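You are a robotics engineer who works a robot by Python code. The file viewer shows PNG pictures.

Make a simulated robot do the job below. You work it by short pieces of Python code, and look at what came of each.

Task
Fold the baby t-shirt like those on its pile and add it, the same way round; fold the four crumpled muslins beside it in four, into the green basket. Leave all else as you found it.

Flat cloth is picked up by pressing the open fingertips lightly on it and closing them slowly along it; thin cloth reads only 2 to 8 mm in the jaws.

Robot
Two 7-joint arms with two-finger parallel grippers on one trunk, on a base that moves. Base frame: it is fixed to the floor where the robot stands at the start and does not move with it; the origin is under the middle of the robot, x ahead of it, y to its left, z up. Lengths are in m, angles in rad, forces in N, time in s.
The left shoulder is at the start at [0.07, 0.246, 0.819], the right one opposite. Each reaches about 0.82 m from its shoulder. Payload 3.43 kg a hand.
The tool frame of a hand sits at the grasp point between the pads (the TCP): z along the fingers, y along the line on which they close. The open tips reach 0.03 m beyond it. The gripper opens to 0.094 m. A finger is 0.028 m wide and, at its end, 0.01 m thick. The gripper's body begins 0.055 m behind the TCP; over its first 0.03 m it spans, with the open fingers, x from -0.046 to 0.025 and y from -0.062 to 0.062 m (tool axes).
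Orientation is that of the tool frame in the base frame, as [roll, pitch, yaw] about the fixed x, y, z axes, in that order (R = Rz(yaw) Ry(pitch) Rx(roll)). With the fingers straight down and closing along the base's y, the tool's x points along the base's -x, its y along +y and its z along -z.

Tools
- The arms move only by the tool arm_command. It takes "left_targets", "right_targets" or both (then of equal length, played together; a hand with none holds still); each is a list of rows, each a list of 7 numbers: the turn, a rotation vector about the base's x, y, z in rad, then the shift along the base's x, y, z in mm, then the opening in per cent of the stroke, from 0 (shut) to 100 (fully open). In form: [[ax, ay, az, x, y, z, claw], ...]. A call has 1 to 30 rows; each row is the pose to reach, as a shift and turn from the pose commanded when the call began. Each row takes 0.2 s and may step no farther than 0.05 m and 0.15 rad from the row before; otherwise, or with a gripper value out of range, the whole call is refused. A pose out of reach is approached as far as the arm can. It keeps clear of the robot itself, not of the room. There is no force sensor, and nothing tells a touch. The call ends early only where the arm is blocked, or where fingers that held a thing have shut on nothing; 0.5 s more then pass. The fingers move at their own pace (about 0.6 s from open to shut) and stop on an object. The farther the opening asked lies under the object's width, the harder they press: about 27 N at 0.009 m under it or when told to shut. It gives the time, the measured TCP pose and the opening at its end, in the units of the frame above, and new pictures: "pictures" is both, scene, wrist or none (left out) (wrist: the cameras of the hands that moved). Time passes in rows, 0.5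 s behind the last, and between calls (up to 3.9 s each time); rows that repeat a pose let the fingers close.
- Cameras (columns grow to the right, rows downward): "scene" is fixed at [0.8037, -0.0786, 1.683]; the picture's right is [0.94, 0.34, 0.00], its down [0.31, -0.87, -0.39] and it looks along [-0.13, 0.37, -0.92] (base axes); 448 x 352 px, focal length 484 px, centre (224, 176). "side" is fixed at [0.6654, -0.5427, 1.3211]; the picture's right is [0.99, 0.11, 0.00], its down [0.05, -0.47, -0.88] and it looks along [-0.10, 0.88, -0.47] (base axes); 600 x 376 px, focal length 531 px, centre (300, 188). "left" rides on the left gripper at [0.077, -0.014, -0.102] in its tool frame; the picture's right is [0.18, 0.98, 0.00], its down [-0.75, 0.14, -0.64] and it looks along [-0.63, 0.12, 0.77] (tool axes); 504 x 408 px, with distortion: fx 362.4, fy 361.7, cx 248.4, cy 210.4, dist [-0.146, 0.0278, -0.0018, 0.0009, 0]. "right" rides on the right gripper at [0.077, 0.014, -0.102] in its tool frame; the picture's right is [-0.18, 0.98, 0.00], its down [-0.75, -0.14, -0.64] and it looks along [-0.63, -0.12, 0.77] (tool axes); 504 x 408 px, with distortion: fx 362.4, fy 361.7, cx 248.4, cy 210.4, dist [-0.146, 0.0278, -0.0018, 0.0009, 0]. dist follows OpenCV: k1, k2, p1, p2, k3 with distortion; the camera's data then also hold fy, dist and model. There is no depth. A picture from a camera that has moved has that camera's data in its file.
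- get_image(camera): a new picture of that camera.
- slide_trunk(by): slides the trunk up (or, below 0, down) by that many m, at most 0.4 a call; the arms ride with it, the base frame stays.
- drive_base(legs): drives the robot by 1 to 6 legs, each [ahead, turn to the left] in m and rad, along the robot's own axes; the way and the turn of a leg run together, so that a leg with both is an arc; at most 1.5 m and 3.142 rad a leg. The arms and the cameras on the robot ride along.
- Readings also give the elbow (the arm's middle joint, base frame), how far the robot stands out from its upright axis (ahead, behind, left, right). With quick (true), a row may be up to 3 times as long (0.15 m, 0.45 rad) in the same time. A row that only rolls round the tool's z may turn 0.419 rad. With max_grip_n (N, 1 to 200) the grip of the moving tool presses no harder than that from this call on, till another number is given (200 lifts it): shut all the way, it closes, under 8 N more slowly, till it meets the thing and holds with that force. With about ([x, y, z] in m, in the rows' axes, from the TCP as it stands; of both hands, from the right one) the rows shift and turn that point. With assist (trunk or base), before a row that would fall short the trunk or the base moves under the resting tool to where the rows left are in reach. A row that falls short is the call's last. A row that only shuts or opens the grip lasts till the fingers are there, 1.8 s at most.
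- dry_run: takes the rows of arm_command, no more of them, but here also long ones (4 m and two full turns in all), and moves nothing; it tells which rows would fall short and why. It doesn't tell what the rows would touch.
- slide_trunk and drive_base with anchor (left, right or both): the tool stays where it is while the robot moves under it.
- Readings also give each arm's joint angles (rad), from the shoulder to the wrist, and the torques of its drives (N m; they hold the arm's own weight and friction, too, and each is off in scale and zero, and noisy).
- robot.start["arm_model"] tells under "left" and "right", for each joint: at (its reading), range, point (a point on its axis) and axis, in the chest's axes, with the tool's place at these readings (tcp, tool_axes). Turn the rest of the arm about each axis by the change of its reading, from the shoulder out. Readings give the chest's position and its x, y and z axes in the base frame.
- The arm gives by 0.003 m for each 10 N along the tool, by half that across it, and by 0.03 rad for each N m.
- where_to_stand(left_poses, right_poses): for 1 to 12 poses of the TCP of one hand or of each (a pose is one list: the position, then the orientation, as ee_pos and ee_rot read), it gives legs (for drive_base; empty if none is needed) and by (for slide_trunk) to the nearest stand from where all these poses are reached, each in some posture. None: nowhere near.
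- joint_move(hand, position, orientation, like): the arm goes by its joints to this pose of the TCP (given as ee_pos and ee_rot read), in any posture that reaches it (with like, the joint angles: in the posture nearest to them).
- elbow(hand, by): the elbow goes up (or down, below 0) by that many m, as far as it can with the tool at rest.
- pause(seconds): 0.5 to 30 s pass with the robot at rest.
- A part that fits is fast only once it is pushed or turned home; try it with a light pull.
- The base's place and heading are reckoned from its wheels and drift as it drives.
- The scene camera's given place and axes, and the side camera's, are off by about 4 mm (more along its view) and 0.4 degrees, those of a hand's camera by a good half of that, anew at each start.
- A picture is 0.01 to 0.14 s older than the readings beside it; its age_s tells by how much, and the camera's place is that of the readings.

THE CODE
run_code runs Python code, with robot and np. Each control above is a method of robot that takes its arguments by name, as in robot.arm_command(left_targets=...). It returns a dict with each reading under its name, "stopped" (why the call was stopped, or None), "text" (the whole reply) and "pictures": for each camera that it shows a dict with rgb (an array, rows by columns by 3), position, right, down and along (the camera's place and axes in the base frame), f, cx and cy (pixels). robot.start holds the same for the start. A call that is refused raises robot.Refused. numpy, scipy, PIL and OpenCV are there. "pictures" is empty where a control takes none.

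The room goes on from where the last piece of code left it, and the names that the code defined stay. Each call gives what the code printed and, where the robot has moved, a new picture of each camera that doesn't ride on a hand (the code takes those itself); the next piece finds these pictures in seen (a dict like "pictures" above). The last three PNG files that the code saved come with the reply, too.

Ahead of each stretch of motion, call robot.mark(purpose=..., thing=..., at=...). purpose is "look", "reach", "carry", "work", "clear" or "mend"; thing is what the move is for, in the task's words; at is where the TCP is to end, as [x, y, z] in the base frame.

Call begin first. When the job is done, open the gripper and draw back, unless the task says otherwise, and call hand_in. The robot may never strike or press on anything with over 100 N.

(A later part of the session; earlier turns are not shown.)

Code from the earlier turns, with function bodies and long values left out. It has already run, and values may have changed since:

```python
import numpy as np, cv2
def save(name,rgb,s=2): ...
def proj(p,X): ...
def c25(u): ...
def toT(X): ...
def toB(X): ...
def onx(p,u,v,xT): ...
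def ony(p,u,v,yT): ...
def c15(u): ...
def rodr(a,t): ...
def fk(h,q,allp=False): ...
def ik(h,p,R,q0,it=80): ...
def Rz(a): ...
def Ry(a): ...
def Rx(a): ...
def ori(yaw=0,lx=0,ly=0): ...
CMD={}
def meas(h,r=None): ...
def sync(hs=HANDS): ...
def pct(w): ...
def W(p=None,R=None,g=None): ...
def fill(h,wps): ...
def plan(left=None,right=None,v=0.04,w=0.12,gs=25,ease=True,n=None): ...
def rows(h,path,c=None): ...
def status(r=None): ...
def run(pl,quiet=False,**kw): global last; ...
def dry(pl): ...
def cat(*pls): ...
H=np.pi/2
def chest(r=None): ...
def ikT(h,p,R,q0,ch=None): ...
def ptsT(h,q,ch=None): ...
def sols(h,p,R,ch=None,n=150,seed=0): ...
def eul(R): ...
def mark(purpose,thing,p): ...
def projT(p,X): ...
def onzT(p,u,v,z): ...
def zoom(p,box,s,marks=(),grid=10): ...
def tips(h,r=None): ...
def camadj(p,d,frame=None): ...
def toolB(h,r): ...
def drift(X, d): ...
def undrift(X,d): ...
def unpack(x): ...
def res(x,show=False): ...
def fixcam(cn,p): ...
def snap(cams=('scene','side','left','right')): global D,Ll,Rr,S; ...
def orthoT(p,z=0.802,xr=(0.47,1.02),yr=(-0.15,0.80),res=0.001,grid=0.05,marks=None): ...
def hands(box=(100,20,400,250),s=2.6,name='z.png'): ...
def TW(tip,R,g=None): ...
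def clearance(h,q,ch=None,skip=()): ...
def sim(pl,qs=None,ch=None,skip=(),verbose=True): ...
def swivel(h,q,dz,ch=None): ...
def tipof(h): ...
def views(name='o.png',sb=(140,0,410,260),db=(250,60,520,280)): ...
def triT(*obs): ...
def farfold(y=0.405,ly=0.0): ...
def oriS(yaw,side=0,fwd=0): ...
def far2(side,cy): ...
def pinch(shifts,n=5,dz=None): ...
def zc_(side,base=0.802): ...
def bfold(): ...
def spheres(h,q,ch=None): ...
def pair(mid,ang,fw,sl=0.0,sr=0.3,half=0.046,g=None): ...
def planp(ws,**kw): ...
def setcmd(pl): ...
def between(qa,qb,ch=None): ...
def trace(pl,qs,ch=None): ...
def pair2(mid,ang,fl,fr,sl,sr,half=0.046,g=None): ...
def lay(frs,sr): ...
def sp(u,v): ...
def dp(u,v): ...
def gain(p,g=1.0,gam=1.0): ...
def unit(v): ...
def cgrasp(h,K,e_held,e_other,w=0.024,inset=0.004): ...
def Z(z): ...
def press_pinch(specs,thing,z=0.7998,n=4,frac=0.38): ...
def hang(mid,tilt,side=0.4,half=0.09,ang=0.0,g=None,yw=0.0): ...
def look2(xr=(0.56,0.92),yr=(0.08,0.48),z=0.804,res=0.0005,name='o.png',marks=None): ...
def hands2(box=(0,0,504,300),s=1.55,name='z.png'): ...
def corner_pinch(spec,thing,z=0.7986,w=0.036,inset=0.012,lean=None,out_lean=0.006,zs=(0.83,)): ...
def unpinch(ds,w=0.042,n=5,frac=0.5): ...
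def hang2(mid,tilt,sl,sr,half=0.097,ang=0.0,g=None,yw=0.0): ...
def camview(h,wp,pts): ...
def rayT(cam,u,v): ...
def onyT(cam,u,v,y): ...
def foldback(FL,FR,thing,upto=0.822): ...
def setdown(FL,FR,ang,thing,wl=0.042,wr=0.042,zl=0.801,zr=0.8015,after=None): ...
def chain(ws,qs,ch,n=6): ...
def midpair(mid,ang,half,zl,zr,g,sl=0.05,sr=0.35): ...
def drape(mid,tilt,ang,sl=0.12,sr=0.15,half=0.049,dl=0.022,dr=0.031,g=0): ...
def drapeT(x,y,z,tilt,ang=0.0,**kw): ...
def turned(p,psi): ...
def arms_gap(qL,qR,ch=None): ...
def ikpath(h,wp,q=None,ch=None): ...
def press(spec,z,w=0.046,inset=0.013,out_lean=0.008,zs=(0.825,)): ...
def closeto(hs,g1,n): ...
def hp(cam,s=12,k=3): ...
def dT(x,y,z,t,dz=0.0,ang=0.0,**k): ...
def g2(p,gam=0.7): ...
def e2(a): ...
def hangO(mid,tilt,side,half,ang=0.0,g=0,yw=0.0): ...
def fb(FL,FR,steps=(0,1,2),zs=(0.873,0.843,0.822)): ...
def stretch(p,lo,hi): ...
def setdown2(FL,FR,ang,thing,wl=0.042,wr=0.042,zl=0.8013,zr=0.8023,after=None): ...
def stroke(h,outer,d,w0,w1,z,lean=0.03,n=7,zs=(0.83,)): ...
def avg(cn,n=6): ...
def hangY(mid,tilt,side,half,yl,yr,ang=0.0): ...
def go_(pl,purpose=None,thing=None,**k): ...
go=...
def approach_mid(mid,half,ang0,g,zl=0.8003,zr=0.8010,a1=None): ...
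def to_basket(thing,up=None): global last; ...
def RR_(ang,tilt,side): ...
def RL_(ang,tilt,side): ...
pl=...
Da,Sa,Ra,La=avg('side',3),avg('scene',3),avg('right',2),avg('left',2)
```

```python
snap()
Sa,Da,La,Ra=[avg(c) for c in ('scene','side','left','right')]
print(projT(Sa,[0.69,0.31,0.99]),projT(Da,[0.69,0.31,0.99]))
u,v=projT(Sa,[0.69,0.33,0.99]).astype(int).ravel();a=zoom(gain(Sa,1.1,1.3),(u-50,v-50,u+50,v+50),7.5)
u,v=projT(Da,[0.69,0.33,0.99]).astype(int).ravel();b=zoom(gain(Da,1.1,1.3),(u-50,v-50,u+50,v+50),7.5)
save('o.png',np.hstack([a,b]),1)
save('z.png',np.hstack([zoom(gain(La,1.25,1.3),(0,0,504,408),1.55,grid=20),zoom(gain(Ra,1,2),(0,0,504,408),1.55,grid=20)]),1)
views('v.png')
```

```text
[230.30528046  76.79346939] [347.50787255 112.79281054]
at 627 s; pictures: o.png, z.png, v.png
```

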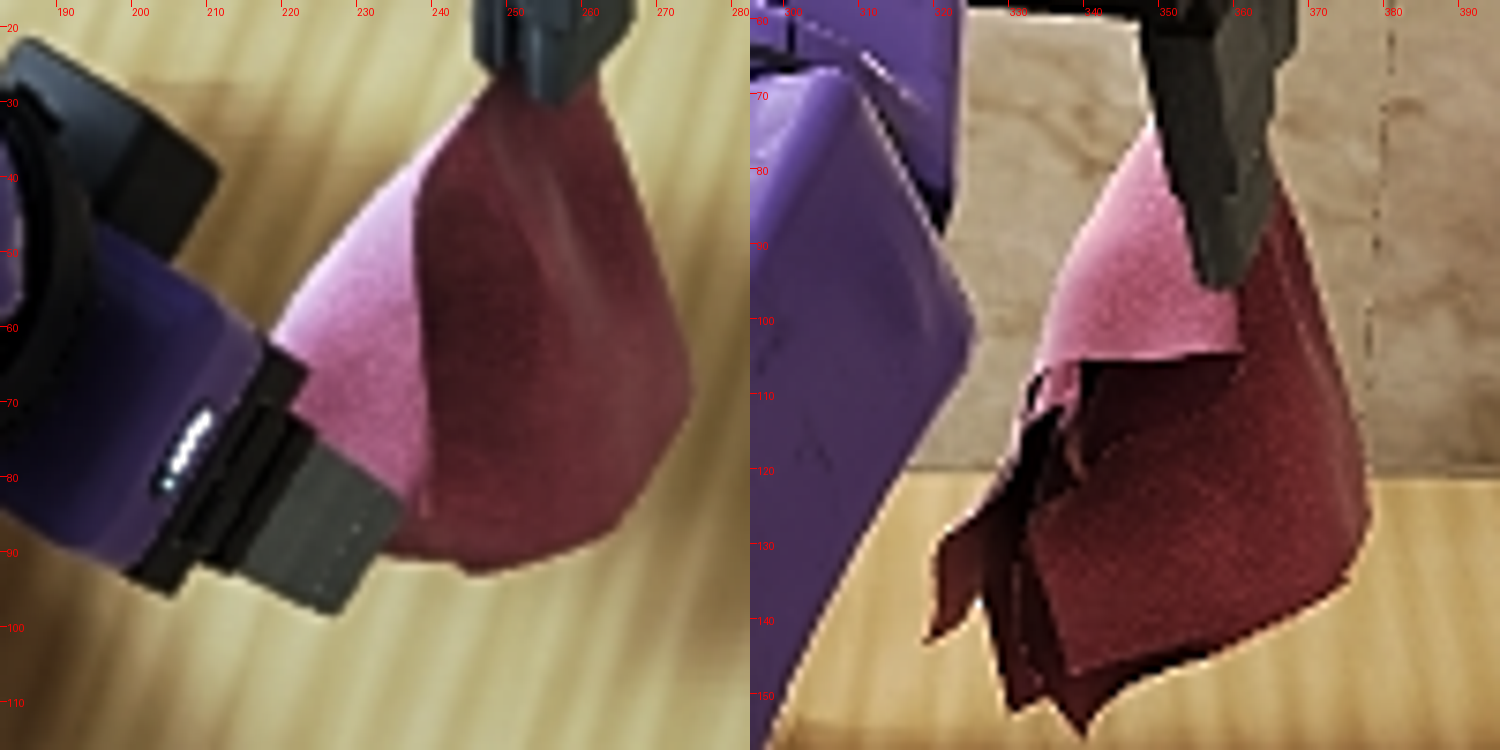

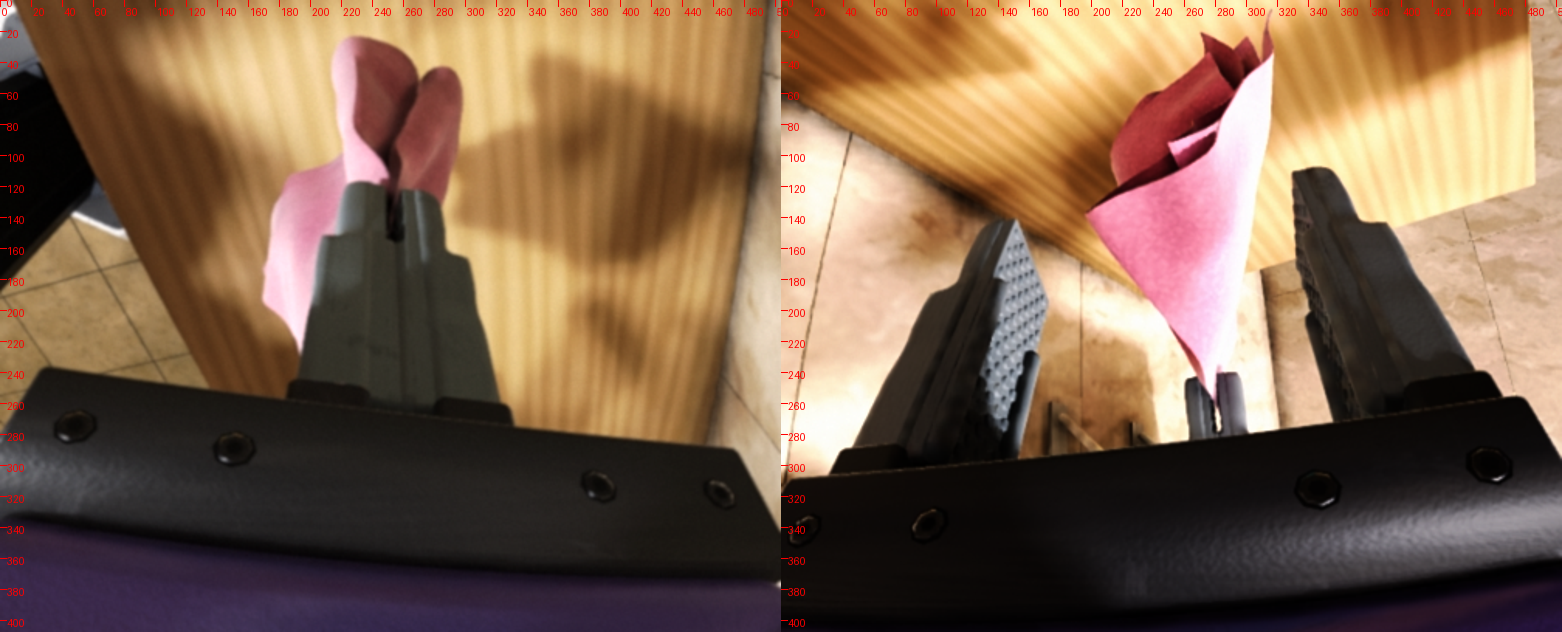

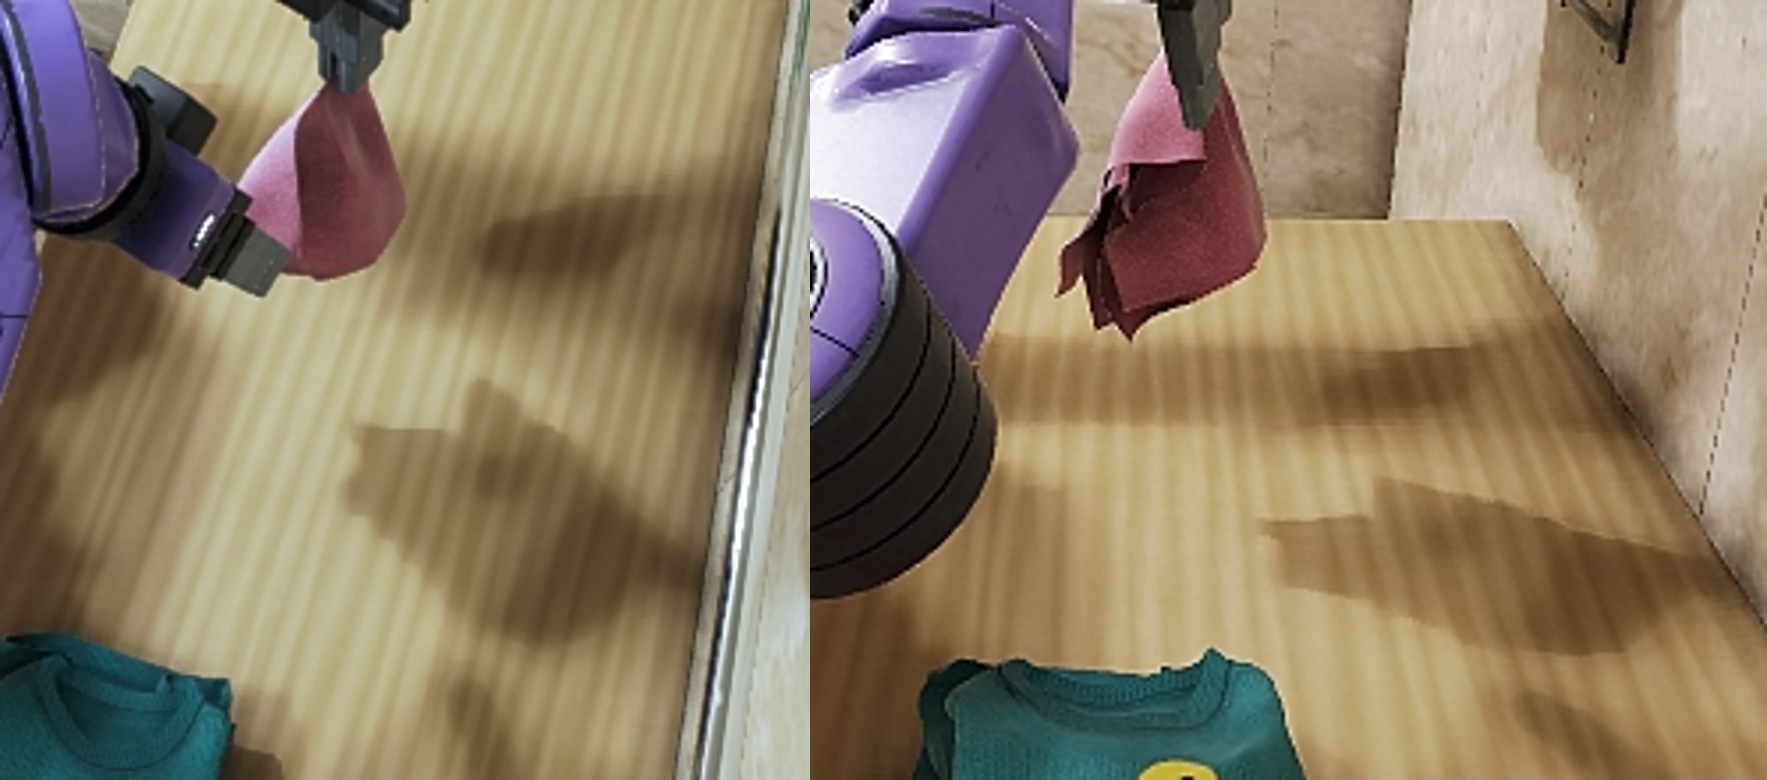

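```python
print([np.round(j['range'],2).tolist() for j in robot.start['arm_model']['left']['joints']] if 'joints' in robot.start['arm_model']['left'] else robot.start['arm_model']['left'])
def test(pl,skip=()):
    w_,Q=sim(pl,skip=skip)
    N=len(next(iter(pl.values())));idx=np.unique(np.linspace(0,N-1,min(N,30)).round().astype(int))
    d=robot.dry_run(**{hh+'_targets':rows(hh,[x[i] for i in idx]) for hh,x in pl.items()})
    print(N,round(w_,3),d['text'][:400])
for ang,tl,sd in [(-0.41,(0.72,0.36,1.08),-0.62),(-0.6,(0.74,0.37,1.08),-0.62),(-0.8,(0.75,0.37,1.08),-0.65)]:
    u=Rz(ang)@np.array([0,-1,0.]);tr=np.array(tl)+u*0.125+Z(-0.085)
    pl=plan(left=[TW(tl,RL_(ang,0.03,sd),0)],right=[TW(tr,RR_(ang,0.03,1.15),70)])
    print(ang,tr.round(3));test(pl)
```

```text
{'at': [2.8482, -0.31468, -0.68731, 1.3645, 1.1671, -2.13593, 0.17418], 'range': [[-1.15192, 2.96706], [-0.40143, 2.56563], [-2.56563, 2.56563], [0.03491, 2.51327], [-2.86234, 2.86234], [-2.86234, 2.86234], [-3.00197, 3.00197]], 'point': [[0.0699, 0.1771, 0.0001], [0.0699, 0.2463, 0.0001], [0.0938, 0.2194, 0.0791], [0.1732, 0.1745, 0.2626], [0.2658, 0.2183, 0.3055], [0.456, 0.3382, 0.34], [0.456, 0.3383, 0.285]], 'axis': [[0.0, -1.0, 0.0], [-0.9573, 0.0, 0.2892], [-0.275, 0.3095, -0.9103], [-0.5382, 0.735, 0.4125], [-0.8361, -0.5271, -0.1517], [-0.1508, -0.8533, 0.4991], [0.0004, -0.0013, 1.0]], 'slides': [False, False, False, False, False, False, False], 'tcp': [0.4559, 0.3384, 0.15], 'tool_axes': [[-1.0, 0.0012, 0.0004], [0.0012, 1.0, 0.0013], [-0.0004, 0.0013, -1.0]]}
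-0.41 [0.67  0.245 0.995]
left end q [ 2.63 -0.07  0.99  1.5  -0.23 -2.05 -0.22] max ik err 0.0 elbow [0.48 0.52 1.32] clear (0.078, 'basket', 'cam', 0)
right end q [ 0.66  1.39  2.54  2.48 -1.23 -0.68 -0.07] max ik err 0.0106 elbow [ 0.41 -0.21  1.04] clear (0.071, 'pile', 'cam', 6)
between arms (0.063, 'box', 'box', 0)
7 0.071 right hand would fall short: row 7 (row 7: joint 4 at its end (1 is at the shoulder); short by 0.005 m and 0.035 rad; the last pose is in reach with the trunk moved by -0.05 m; with assist the robot looks for a place from which the rows are in reach)
-0.6 [0.669 0.267 0.995]
left end q [ 2.59  0.04  1.04  1.58 -0.42 -1.96 -0.38] max ik err 0.0 elbow [0.49 0.55 1.32] clear (0.075, 'basket', 'cam', 0)
right end q [ 0.67  1.11  2.54  2.48 -1.67 -0.95  0.47] max ik err 0.0389 elbow [ 0.45 -0.18  0.98] clear (0.084, 'pile', 'cam', 6)
between arms (0.063, 'box', 'box', 0)
7 0.075 right hand would fall short: row 5, 6, 7 (row 5: joint 4 at its end (1 is at the shoulder); short by 0.008 m and 0.07 rad; the last pose is in reach with the trunk moved by -0.15 m; with assist the robot looks for a place from which the rows are in reach)
-0.8 [0.66  0.283 0.995]
left end q [ 2.56  0.12  1.1   1.67 -0.6  -1.89 -0.53] max ik err 0.0 elbow [0.5  0.57 1.31] clear (0.075, 'basket', 'cam', 0)
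right end q [ 0.64  0.68  2.54  2.48 -1.94 -1.5   0.88] max ik err 0.0657 elbow [ 0.5  -0.09  0.9 ] clear (0.006, 'pile', 'elbow', 5)
between arms (0.047, 'box', 'box', 5)
7 0.006 right hand would fall short: row 4, 5, 6, 7 (row 4: joint 4 at its end (1 is at the shoulder); short by 0.005 m and 0.052 rad; the last pose is in reach with the trunk moved by -0.2 m; with assist the robot looks for a place from which the rows are in reach)
at 627 s; pictures: scene, side
```

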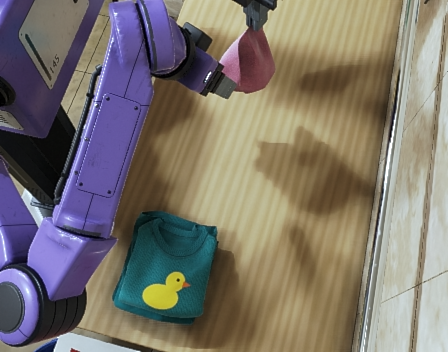

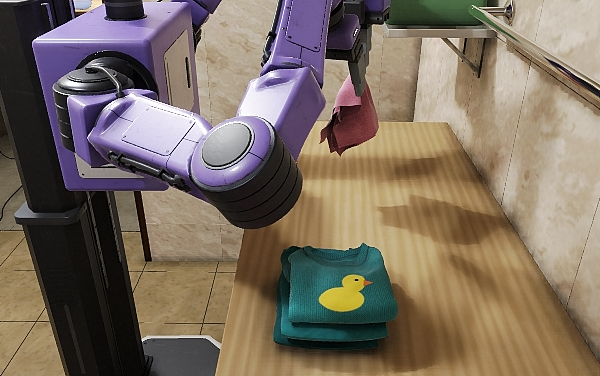

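```python
for ang,tl,sd,sr_ in [(-0.25,(0.735,0.375,1.085),-0.68,1.1),(-0.35,(0.75,0.375,1.085),-0.68,1.1)]:
    u=Rz(ang)@np.array([0,-1,0.]);tr=np.array(tl)+u*0.13+Z(-0.07)
    pl=plan(left=[TW(tl,RL_(ang,0.03,sd),0)],right=[TW(tr,RR_(ang,0.03,sr_),75)],w=0.08)
    print(ang,tr.round(3));test(pl)
```

```text
-0.25 [0.703 0.249 1.015]
left end q [ 2.62 -0.15  0.89  1.38 -0.11 -2.16 -0.12] max ik err 0.0 elbow [0.49 0.5  1.31] clear (0.075, 'basket', 'cam', 0)
right end q [ 0.78  1.17  2.54  2.29 -1.   -1.02 -0.15] max ik err 0.0 elbow [ 0.45 -0.19  1.  ] clear (0.096, 'pile', 'elbow', 4)
between arms (0.062, 'box', 'box', 0)
9 0.075 every row is in reach
-0.35 [0.705 0.253 1.015]
left end q [ 2.59 -0.12  0.92  1.39 -0.23 -2.11 -0.21] max ik err 0.0 elbow [0.49 0.51 1.31] clear (0.074, 'basket', 'cam', 0)
right end q [ 0.78  1.18  2.54  2.35 -1.18 -0.97  0.02] max ik err 0.0002 elbow [ 0.45 -0.19  1.  ] clear (0.098, 'pile', 'elbow', 4)
between arms (0.062, 'box', 'box', 0)
9 0.074 every row is in reach
at 627 s; pictures: scene, side
```

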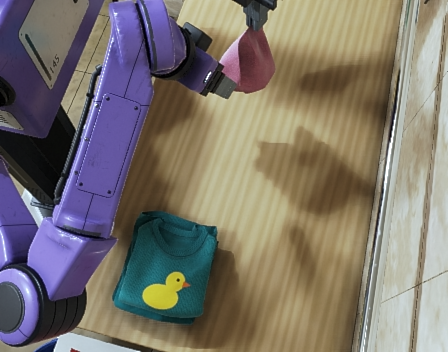

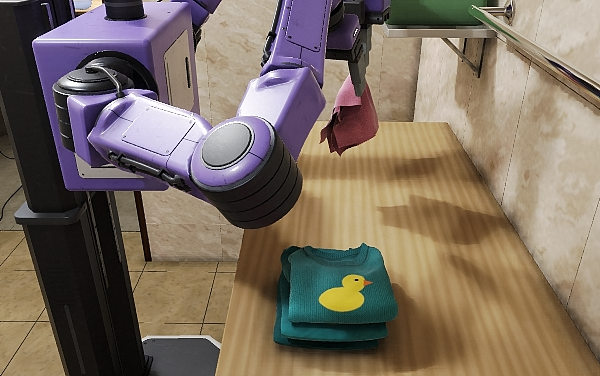

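```python
ang=-0.3;tl=(0.745,0.375,1.085)
u=Rz(ang)@np.array([0,-1,0.]);tr=np.array(tl)+u*0.13+Z(-0.07)
pl=plan(left=[TW(tl,RL_(ang,0.03,-0.68),0)],right=[TW(tr,RR_(ang,0.03,1.1),75)],w=0.08)
go(pl,'mend','pink muslin',h='right');status()
def insp(c=(0.72,0.35,0.99),n=6):
    global Sa,Da,La,Ra
    Sa,Da,La,Ra=[avg(cn,n) for cn in ('scene','side','left','right')]
    u,v=projT(Sa,c).astype(int).ravel();u=int(np.clip(u,50,398));v=int(np.clip(v,50,302));a=zoom(gain(Sa,1.1,1.3),(u-50,v-50,u+50,v+50),7.5)
    u,v=projT(Da,c).astype(int).ravel();v=int(np.clip(v,50,326));b=zoom(gain(Da,1.1,1.3),(u-50,v-50,u+50,v+50),7.5)
    save('o.png',np.hstack([a,b]),1)
    save('z.png',np.hstack([zoom(gain(La,1.25,1.3),(0,0,504,408),1.55,grid=20),zoom(gain(Ra,1,2),(0,0,504,408),1.55,grid=20)]),1)
insp()
```

```text
left end q [ 2.6  -0.14  0.9   1.37 -0.17 -2.14 -0.17] max ik err 0.0 elbow [0.49 0.5  1.31] clear (0.074, 'basket', 'cam', 0)
right end q [ 0.78  1.17  2.54  2.31 -1.09 -0.99 -0.07] max ik err 0.0002 elbow [ 0.45 -0.19  1.  ] clear (0.096, 'pile', 'elbow', 4)
between arms (0.062, 'box', 'box', 0)
left T [0.7387 0.358  1.1084] err mm [-0.1  0.8  0.1] rot err 0.005 w 0.0026 q [ 2.6  -0.14  0.89  1.38 -0.18 -2.12 -0.18] elb [0.49 0.5  1.31]
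right T [0.6985 0.2261 1.0289] err mm [0.2 0.7 0.3] rot err 0.005 w 0.071 q [ 1.12  1.28  2.16  2.31 -1.   -0.83 -0.19] elb [ 0.45 -0.2   1.05]
chest [0.263 0.314 1.079] t 629.1 stopped None
left T [0.7387 0.358  1.1084] err mm [-0.1  0.8  0.1] rot err 0.005 w 0.0026 q [ 2.6  -0.14  0.89  1.38 -0.18 -2.12 -0.18] elb [0.49 0.5  1.31]
right T [0.6985 0.2261 1.0289] err mm [0.2 0.7 0.3] rot err 0.005 w 0.071 q [ 1.12  1.28  2.16  2.31 -1.   -0.83 -0.19] elb [ 0.45 -0.2   1.05]
chest [0.263 0.314 1.079] t 629.1 stopped None
at 629 s; pictures: scene, side, o.png, z.png
```

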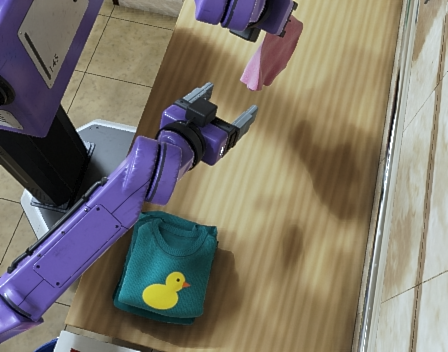

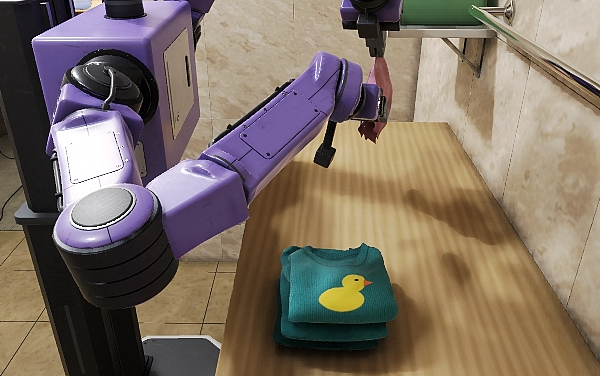

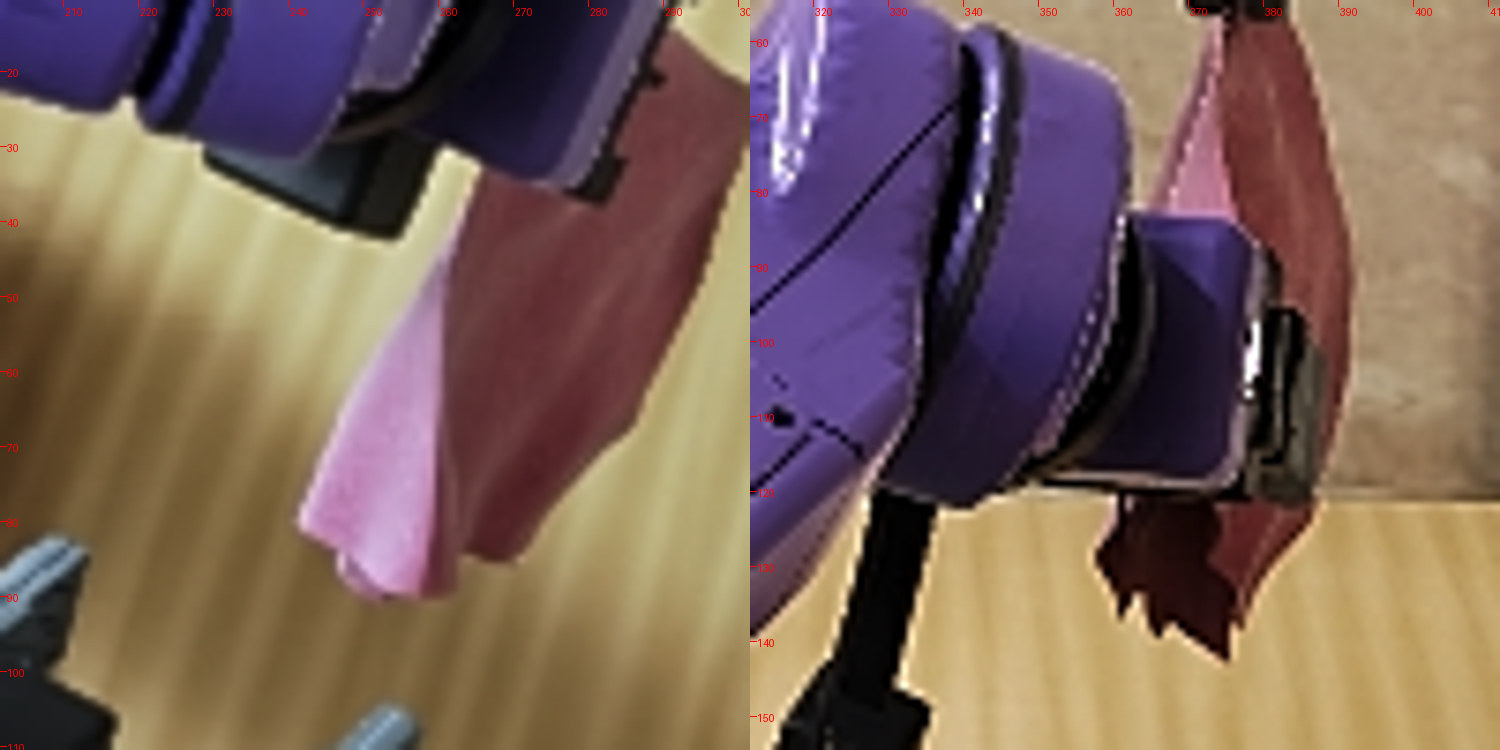

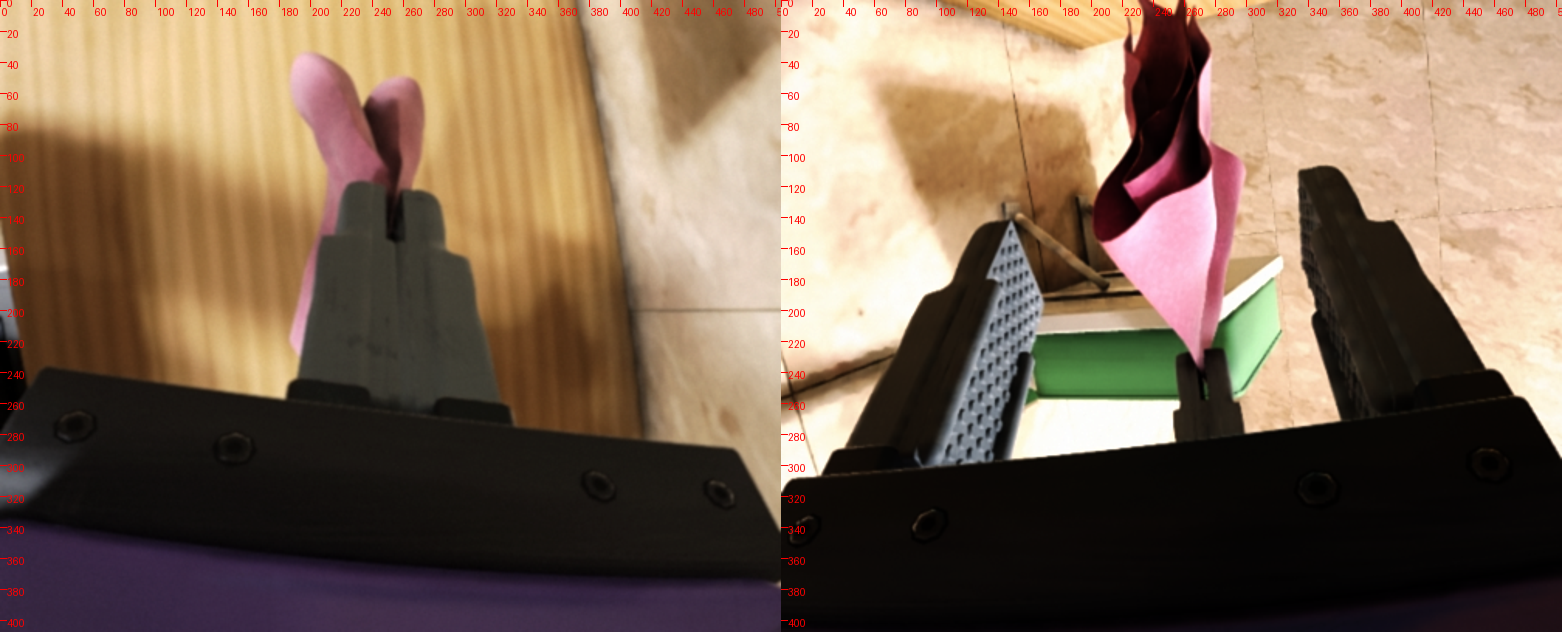

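```python
Ra=avg('right',12);Sa=avg('scene',12)
def gam(p,g=0.6):
    q=dict(p);q['rgb']=(255*(p['rgb']/255.)**g).astype(np.uint8);return q
save('z.png',zoom(gam(Ra,0.65),(170,0,330,200),5.5,grid=10),1)
save('o.png',zoom(gam(Sa,0.9),(232,40,292,100),15,grid=5),1)
```

```text
at 630 s; pictures: z.png, o.png
```

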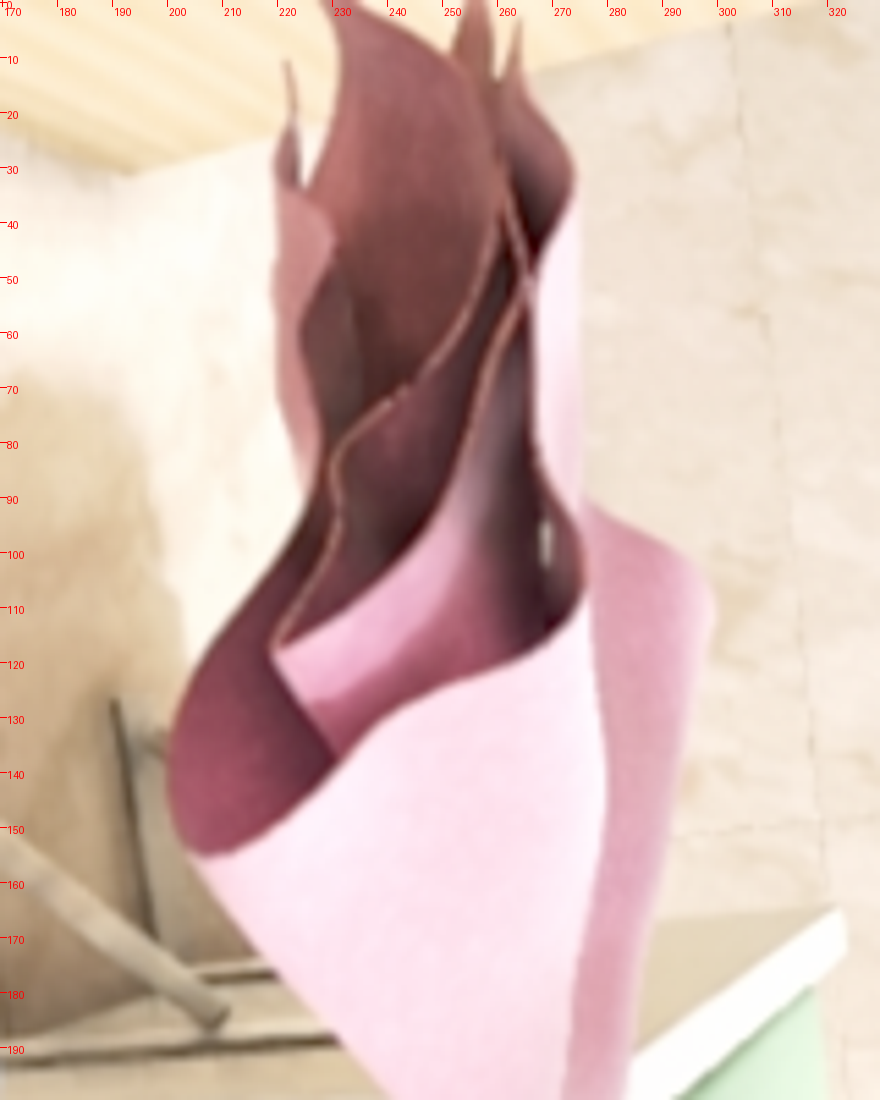

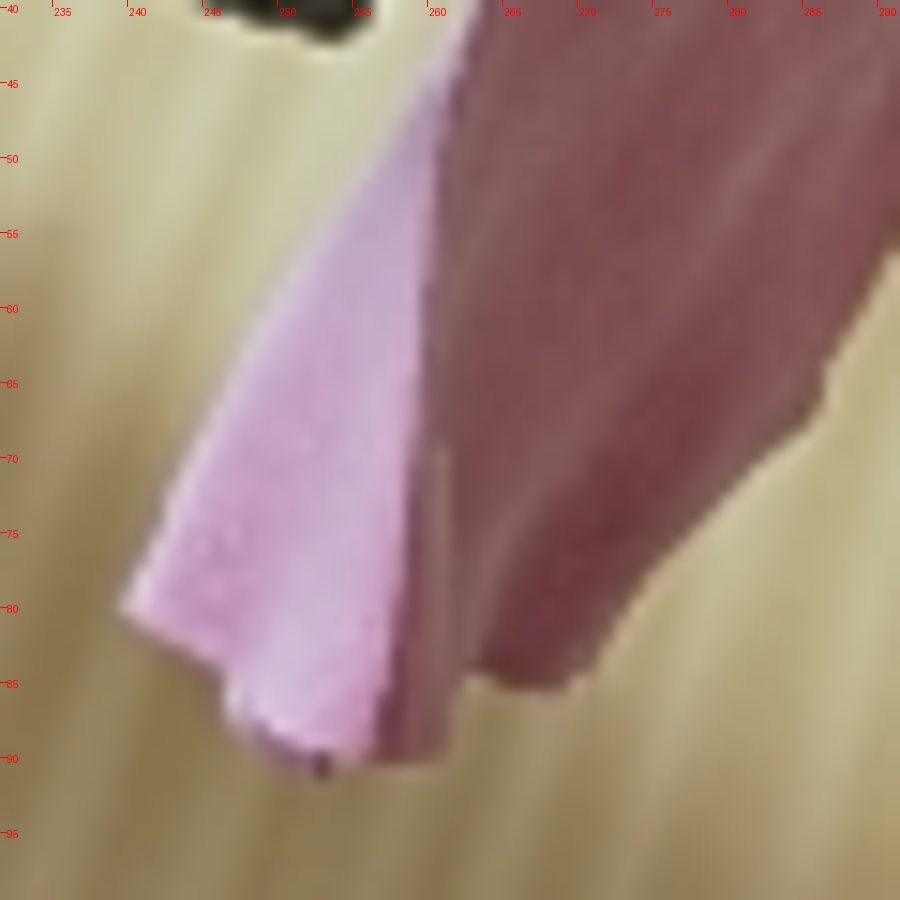

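```python
pts={'outer apex':((256.5,90),(205,155)),'outer rear':((261,90),(200,140)),'front shoulder':((239.5,80),(276,107)),'inner apex':((253,91),(219,118))}
Lt=tipof('left');print(Lt)
for k,(s,r) in pts.items():
    X,e=triT((Sa,*s),(Ra,*r)) if False else (None,None)
    try:
        X,e=triT((Sa,s),(Ra,r))
    except Exception as ex:
        X,e=triT((Sa,*s),(Ra,*r))
    d=Rz(-ang)@(X-Lt)
    print(k,X,e,'rel',d.round(3),'len',np.linalg.norm(d).round(3),'slope',np.arctan2(-d[2],-d[1]).round(2))
```

```text
[0.745 0.375 1.085]
outer apex [0.7409 0.2784 1.0164] [0.0002, 0.0002] rel [ 0.025 -0.093 -0.069] len 0.119 slope 0.63
outer rear [0.747  0.2857 1.0084] [0.0006, 0.0006] rel [ 0.028 -0.085 -0.077] len 0.118 slope 0.74
front shoulder [0.7075 0.303  0.9969] [0.0001, 0.0001] rel [-0.015 -0.08  -0.088] len 0.12 slope 0.83
inner apex [0.7341 0.2868 0.9986] [0.0003, 0.0003] rel [ 0.016 -0.087 -0.086] len 0.124 slope 0.78
at 630 s; pictures: none, as the robot has not moved
```

```python
def relL(x,y,z): return Lt+Rz(ang)@np.array([x,y,z])
Rg=RR_(ang,0.03,1.0)
w1=TW(relL(0.007,-0.092,-0.074),RR_(ang,0.03,1.04),75)
w2=TW(relL(0.006,-0.045,-0.105),Rg,72)
pl=plan(right=[w1,w2],v=0.025)
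setc=dict(CMD);setcmd(pl);p2=closeto(['right'],9,7);CMD.update(setc)
pl=cat(pl,p2)
go(pl,'mend','pink muslin')
insp()
```

```text
right end q [ 1.23  0.92  1.99  2.15 -1.36 -0.94  0.14] max ik err 0.0 elbow [ 0.53 -0.14  1.03] clear (0.086, 'pile', 'elbow', 4)
left T [0.739  0.3576 1.1085] err mm [0.2 0.4 0.2] rot err 0.003 w 0.0026 q [ 2.6  -0.14  0.89  1.38 -0.18 -2.12 -0.18] elb [0.49 0.5  1.31]
right T [0.7289 0.3068 0.996 ] err mm [-0.6  0.6 -0.2] rot err 0.002 w 0.0086 q [ 1.23  0.92  1.99  2.15 -1.36 -0.93  0.14] elb [ 0.53 -0.14  1.03]
chest [0.263 0.314 1.08 ] t 638.2 stopped None
at 638 s; pictures: scene, side, o.png, z.png
```

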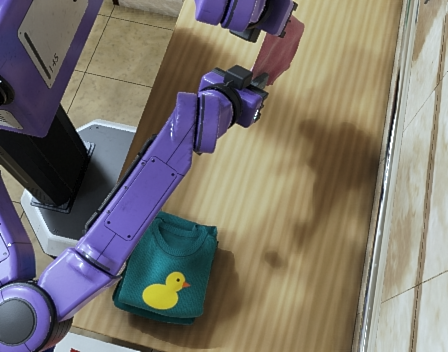

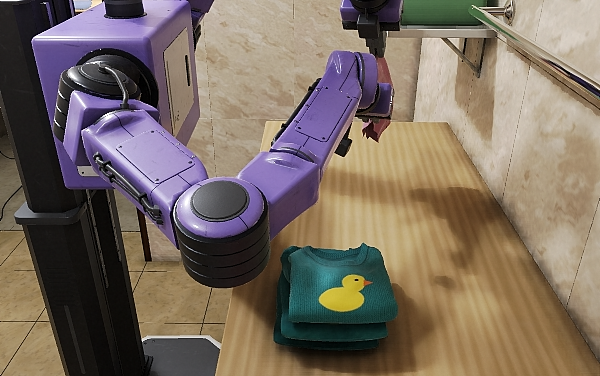

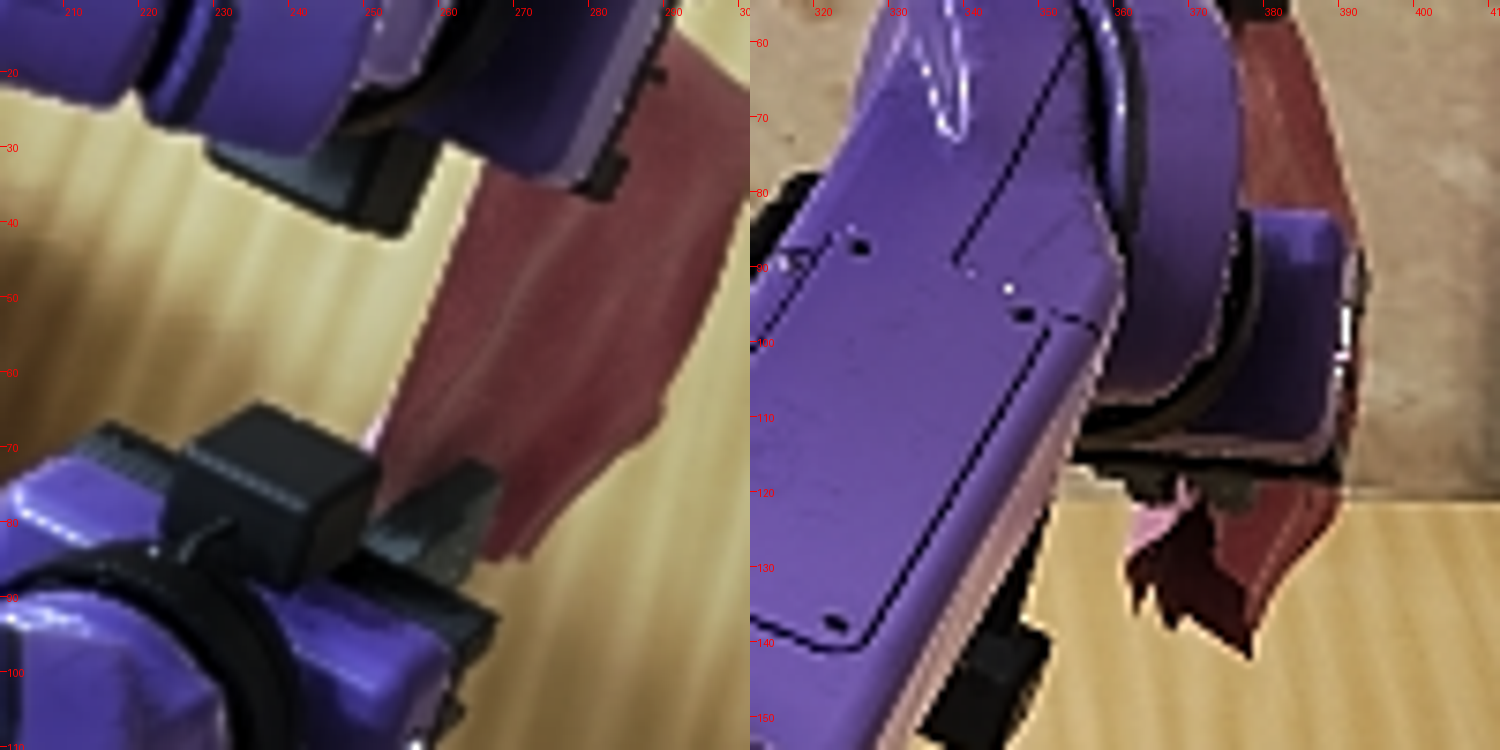

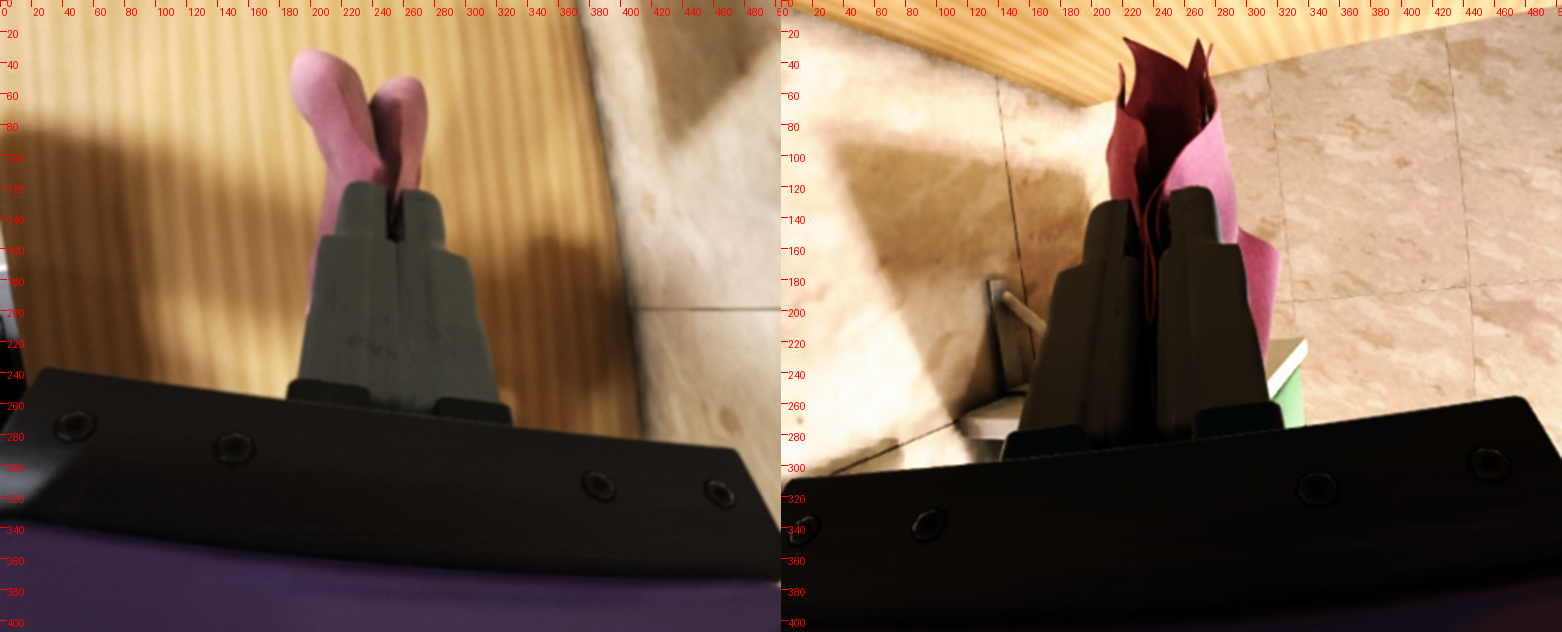

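```python
Ra=avg('right',16)
p,R=meas('right')
mk=[tuple(projT(Ra,p+R@np.array([0.012,0,z])).ravel()) for z in (0.03,0.02,0.01,0,-0.01,-0.02,-0.03,-0.04)]
print(np.round(mk))
save('z.png',np.hstack([zoom(gam(Ra,0.45),(190,10,300,300),3.6,grid=10),zoom(gam(Ra,0.45),(190,10,300,300),3.6,marks=mk,grid=10)]),1)
```

```text
[[240. 125.]
 [239. 138.]
 [239. 152.]
 [238. 168.]
 [238. 186.]
 [237. 207.]
 [236. 231.]
 [235. 259.]]
at 639 s; pictures: z.png
```

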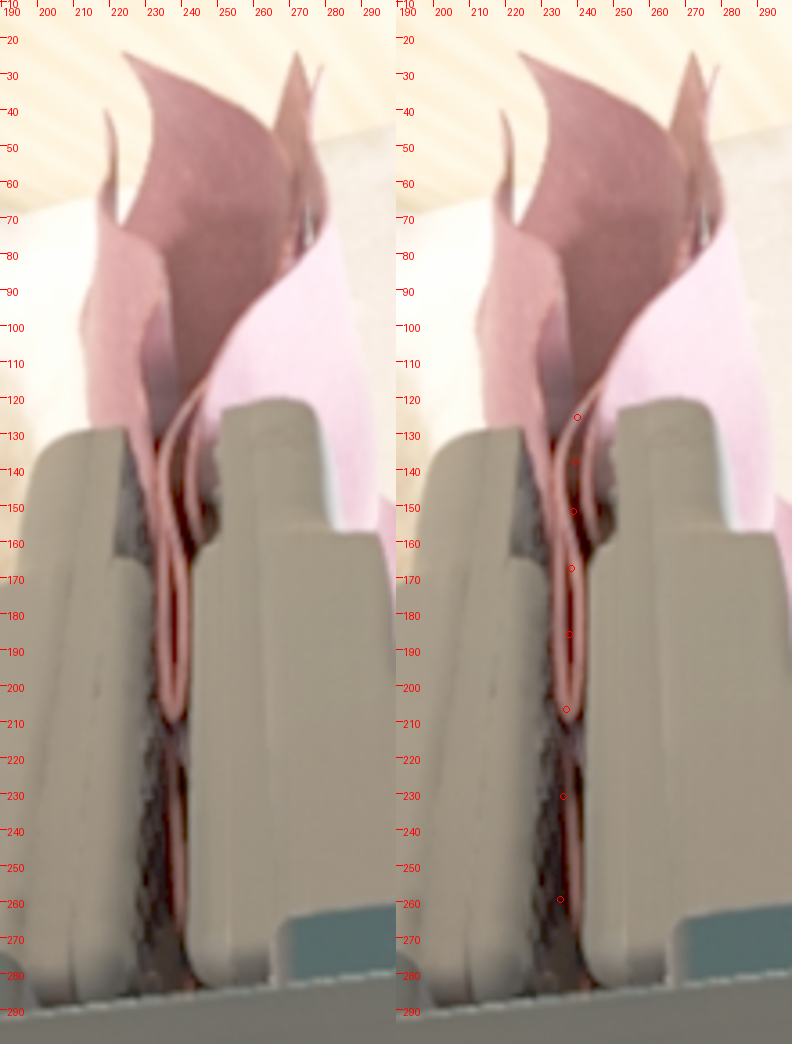

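```python
p,R,g=CMD['right']
pl=plan(right=[W(p-0.004*R[:,2],R,13),W(p-0.029*R[:,2],R,13)],v=0.012,gs=6)
setc=dict(CMD);setcmd(pl);p2=closeto(['right'],0,4);CMD.update(setc)
go(cat(pl,p2),'mend','pink muslin')
insp()
Ra=avg('right',16)
p,R=meas('right')
mk=[tuple(projT(Ra,p+R@np.array([0.012,0,z])).ravel()) for z in (0.03,0.02,0.01,0,-0.01,-0.02,-0.03,-0.04)]
save('v.png',np.hstack([zoom(gam(Ra,0.45),(190,0,300,290),3.2,grid=10),zoom(gam(Ra,0.45),(190,0,300,290),3.2,marks=mk,grid=10)]),1)
```

```text
right end q [ 1.24  1.    2.03  2.19 -1.26 -0.95  0.11] max ik err 0.0002 elbow [ 0.52 -0.16  1.03] clear (0.089, 'pile', 'elbow', 0)
left T [0.7389 0.3575 1.1085] err mm [0.2 0.3 0.2] rot err 0.004 w 0.0026 q [ 2.6  -0.14  0.89  1.38 -0.18 -2.12 -0.18] elb [0.49 0.5  1.31]
right T [0.722  0.2832 1.0124] err mm [0.2 0.1 0.5] rot err 0.002 w 0.0067 q [ 1.24  1.    2.04  2.19 -1.26 -0.96  0.1 ] elb [ 0.52 -0.16  1.03]
chest [0.263 0.314 1.079] t 646.1 stopped None
at 646 s; pictures: scene, side, o.png, z.png, v.png
```

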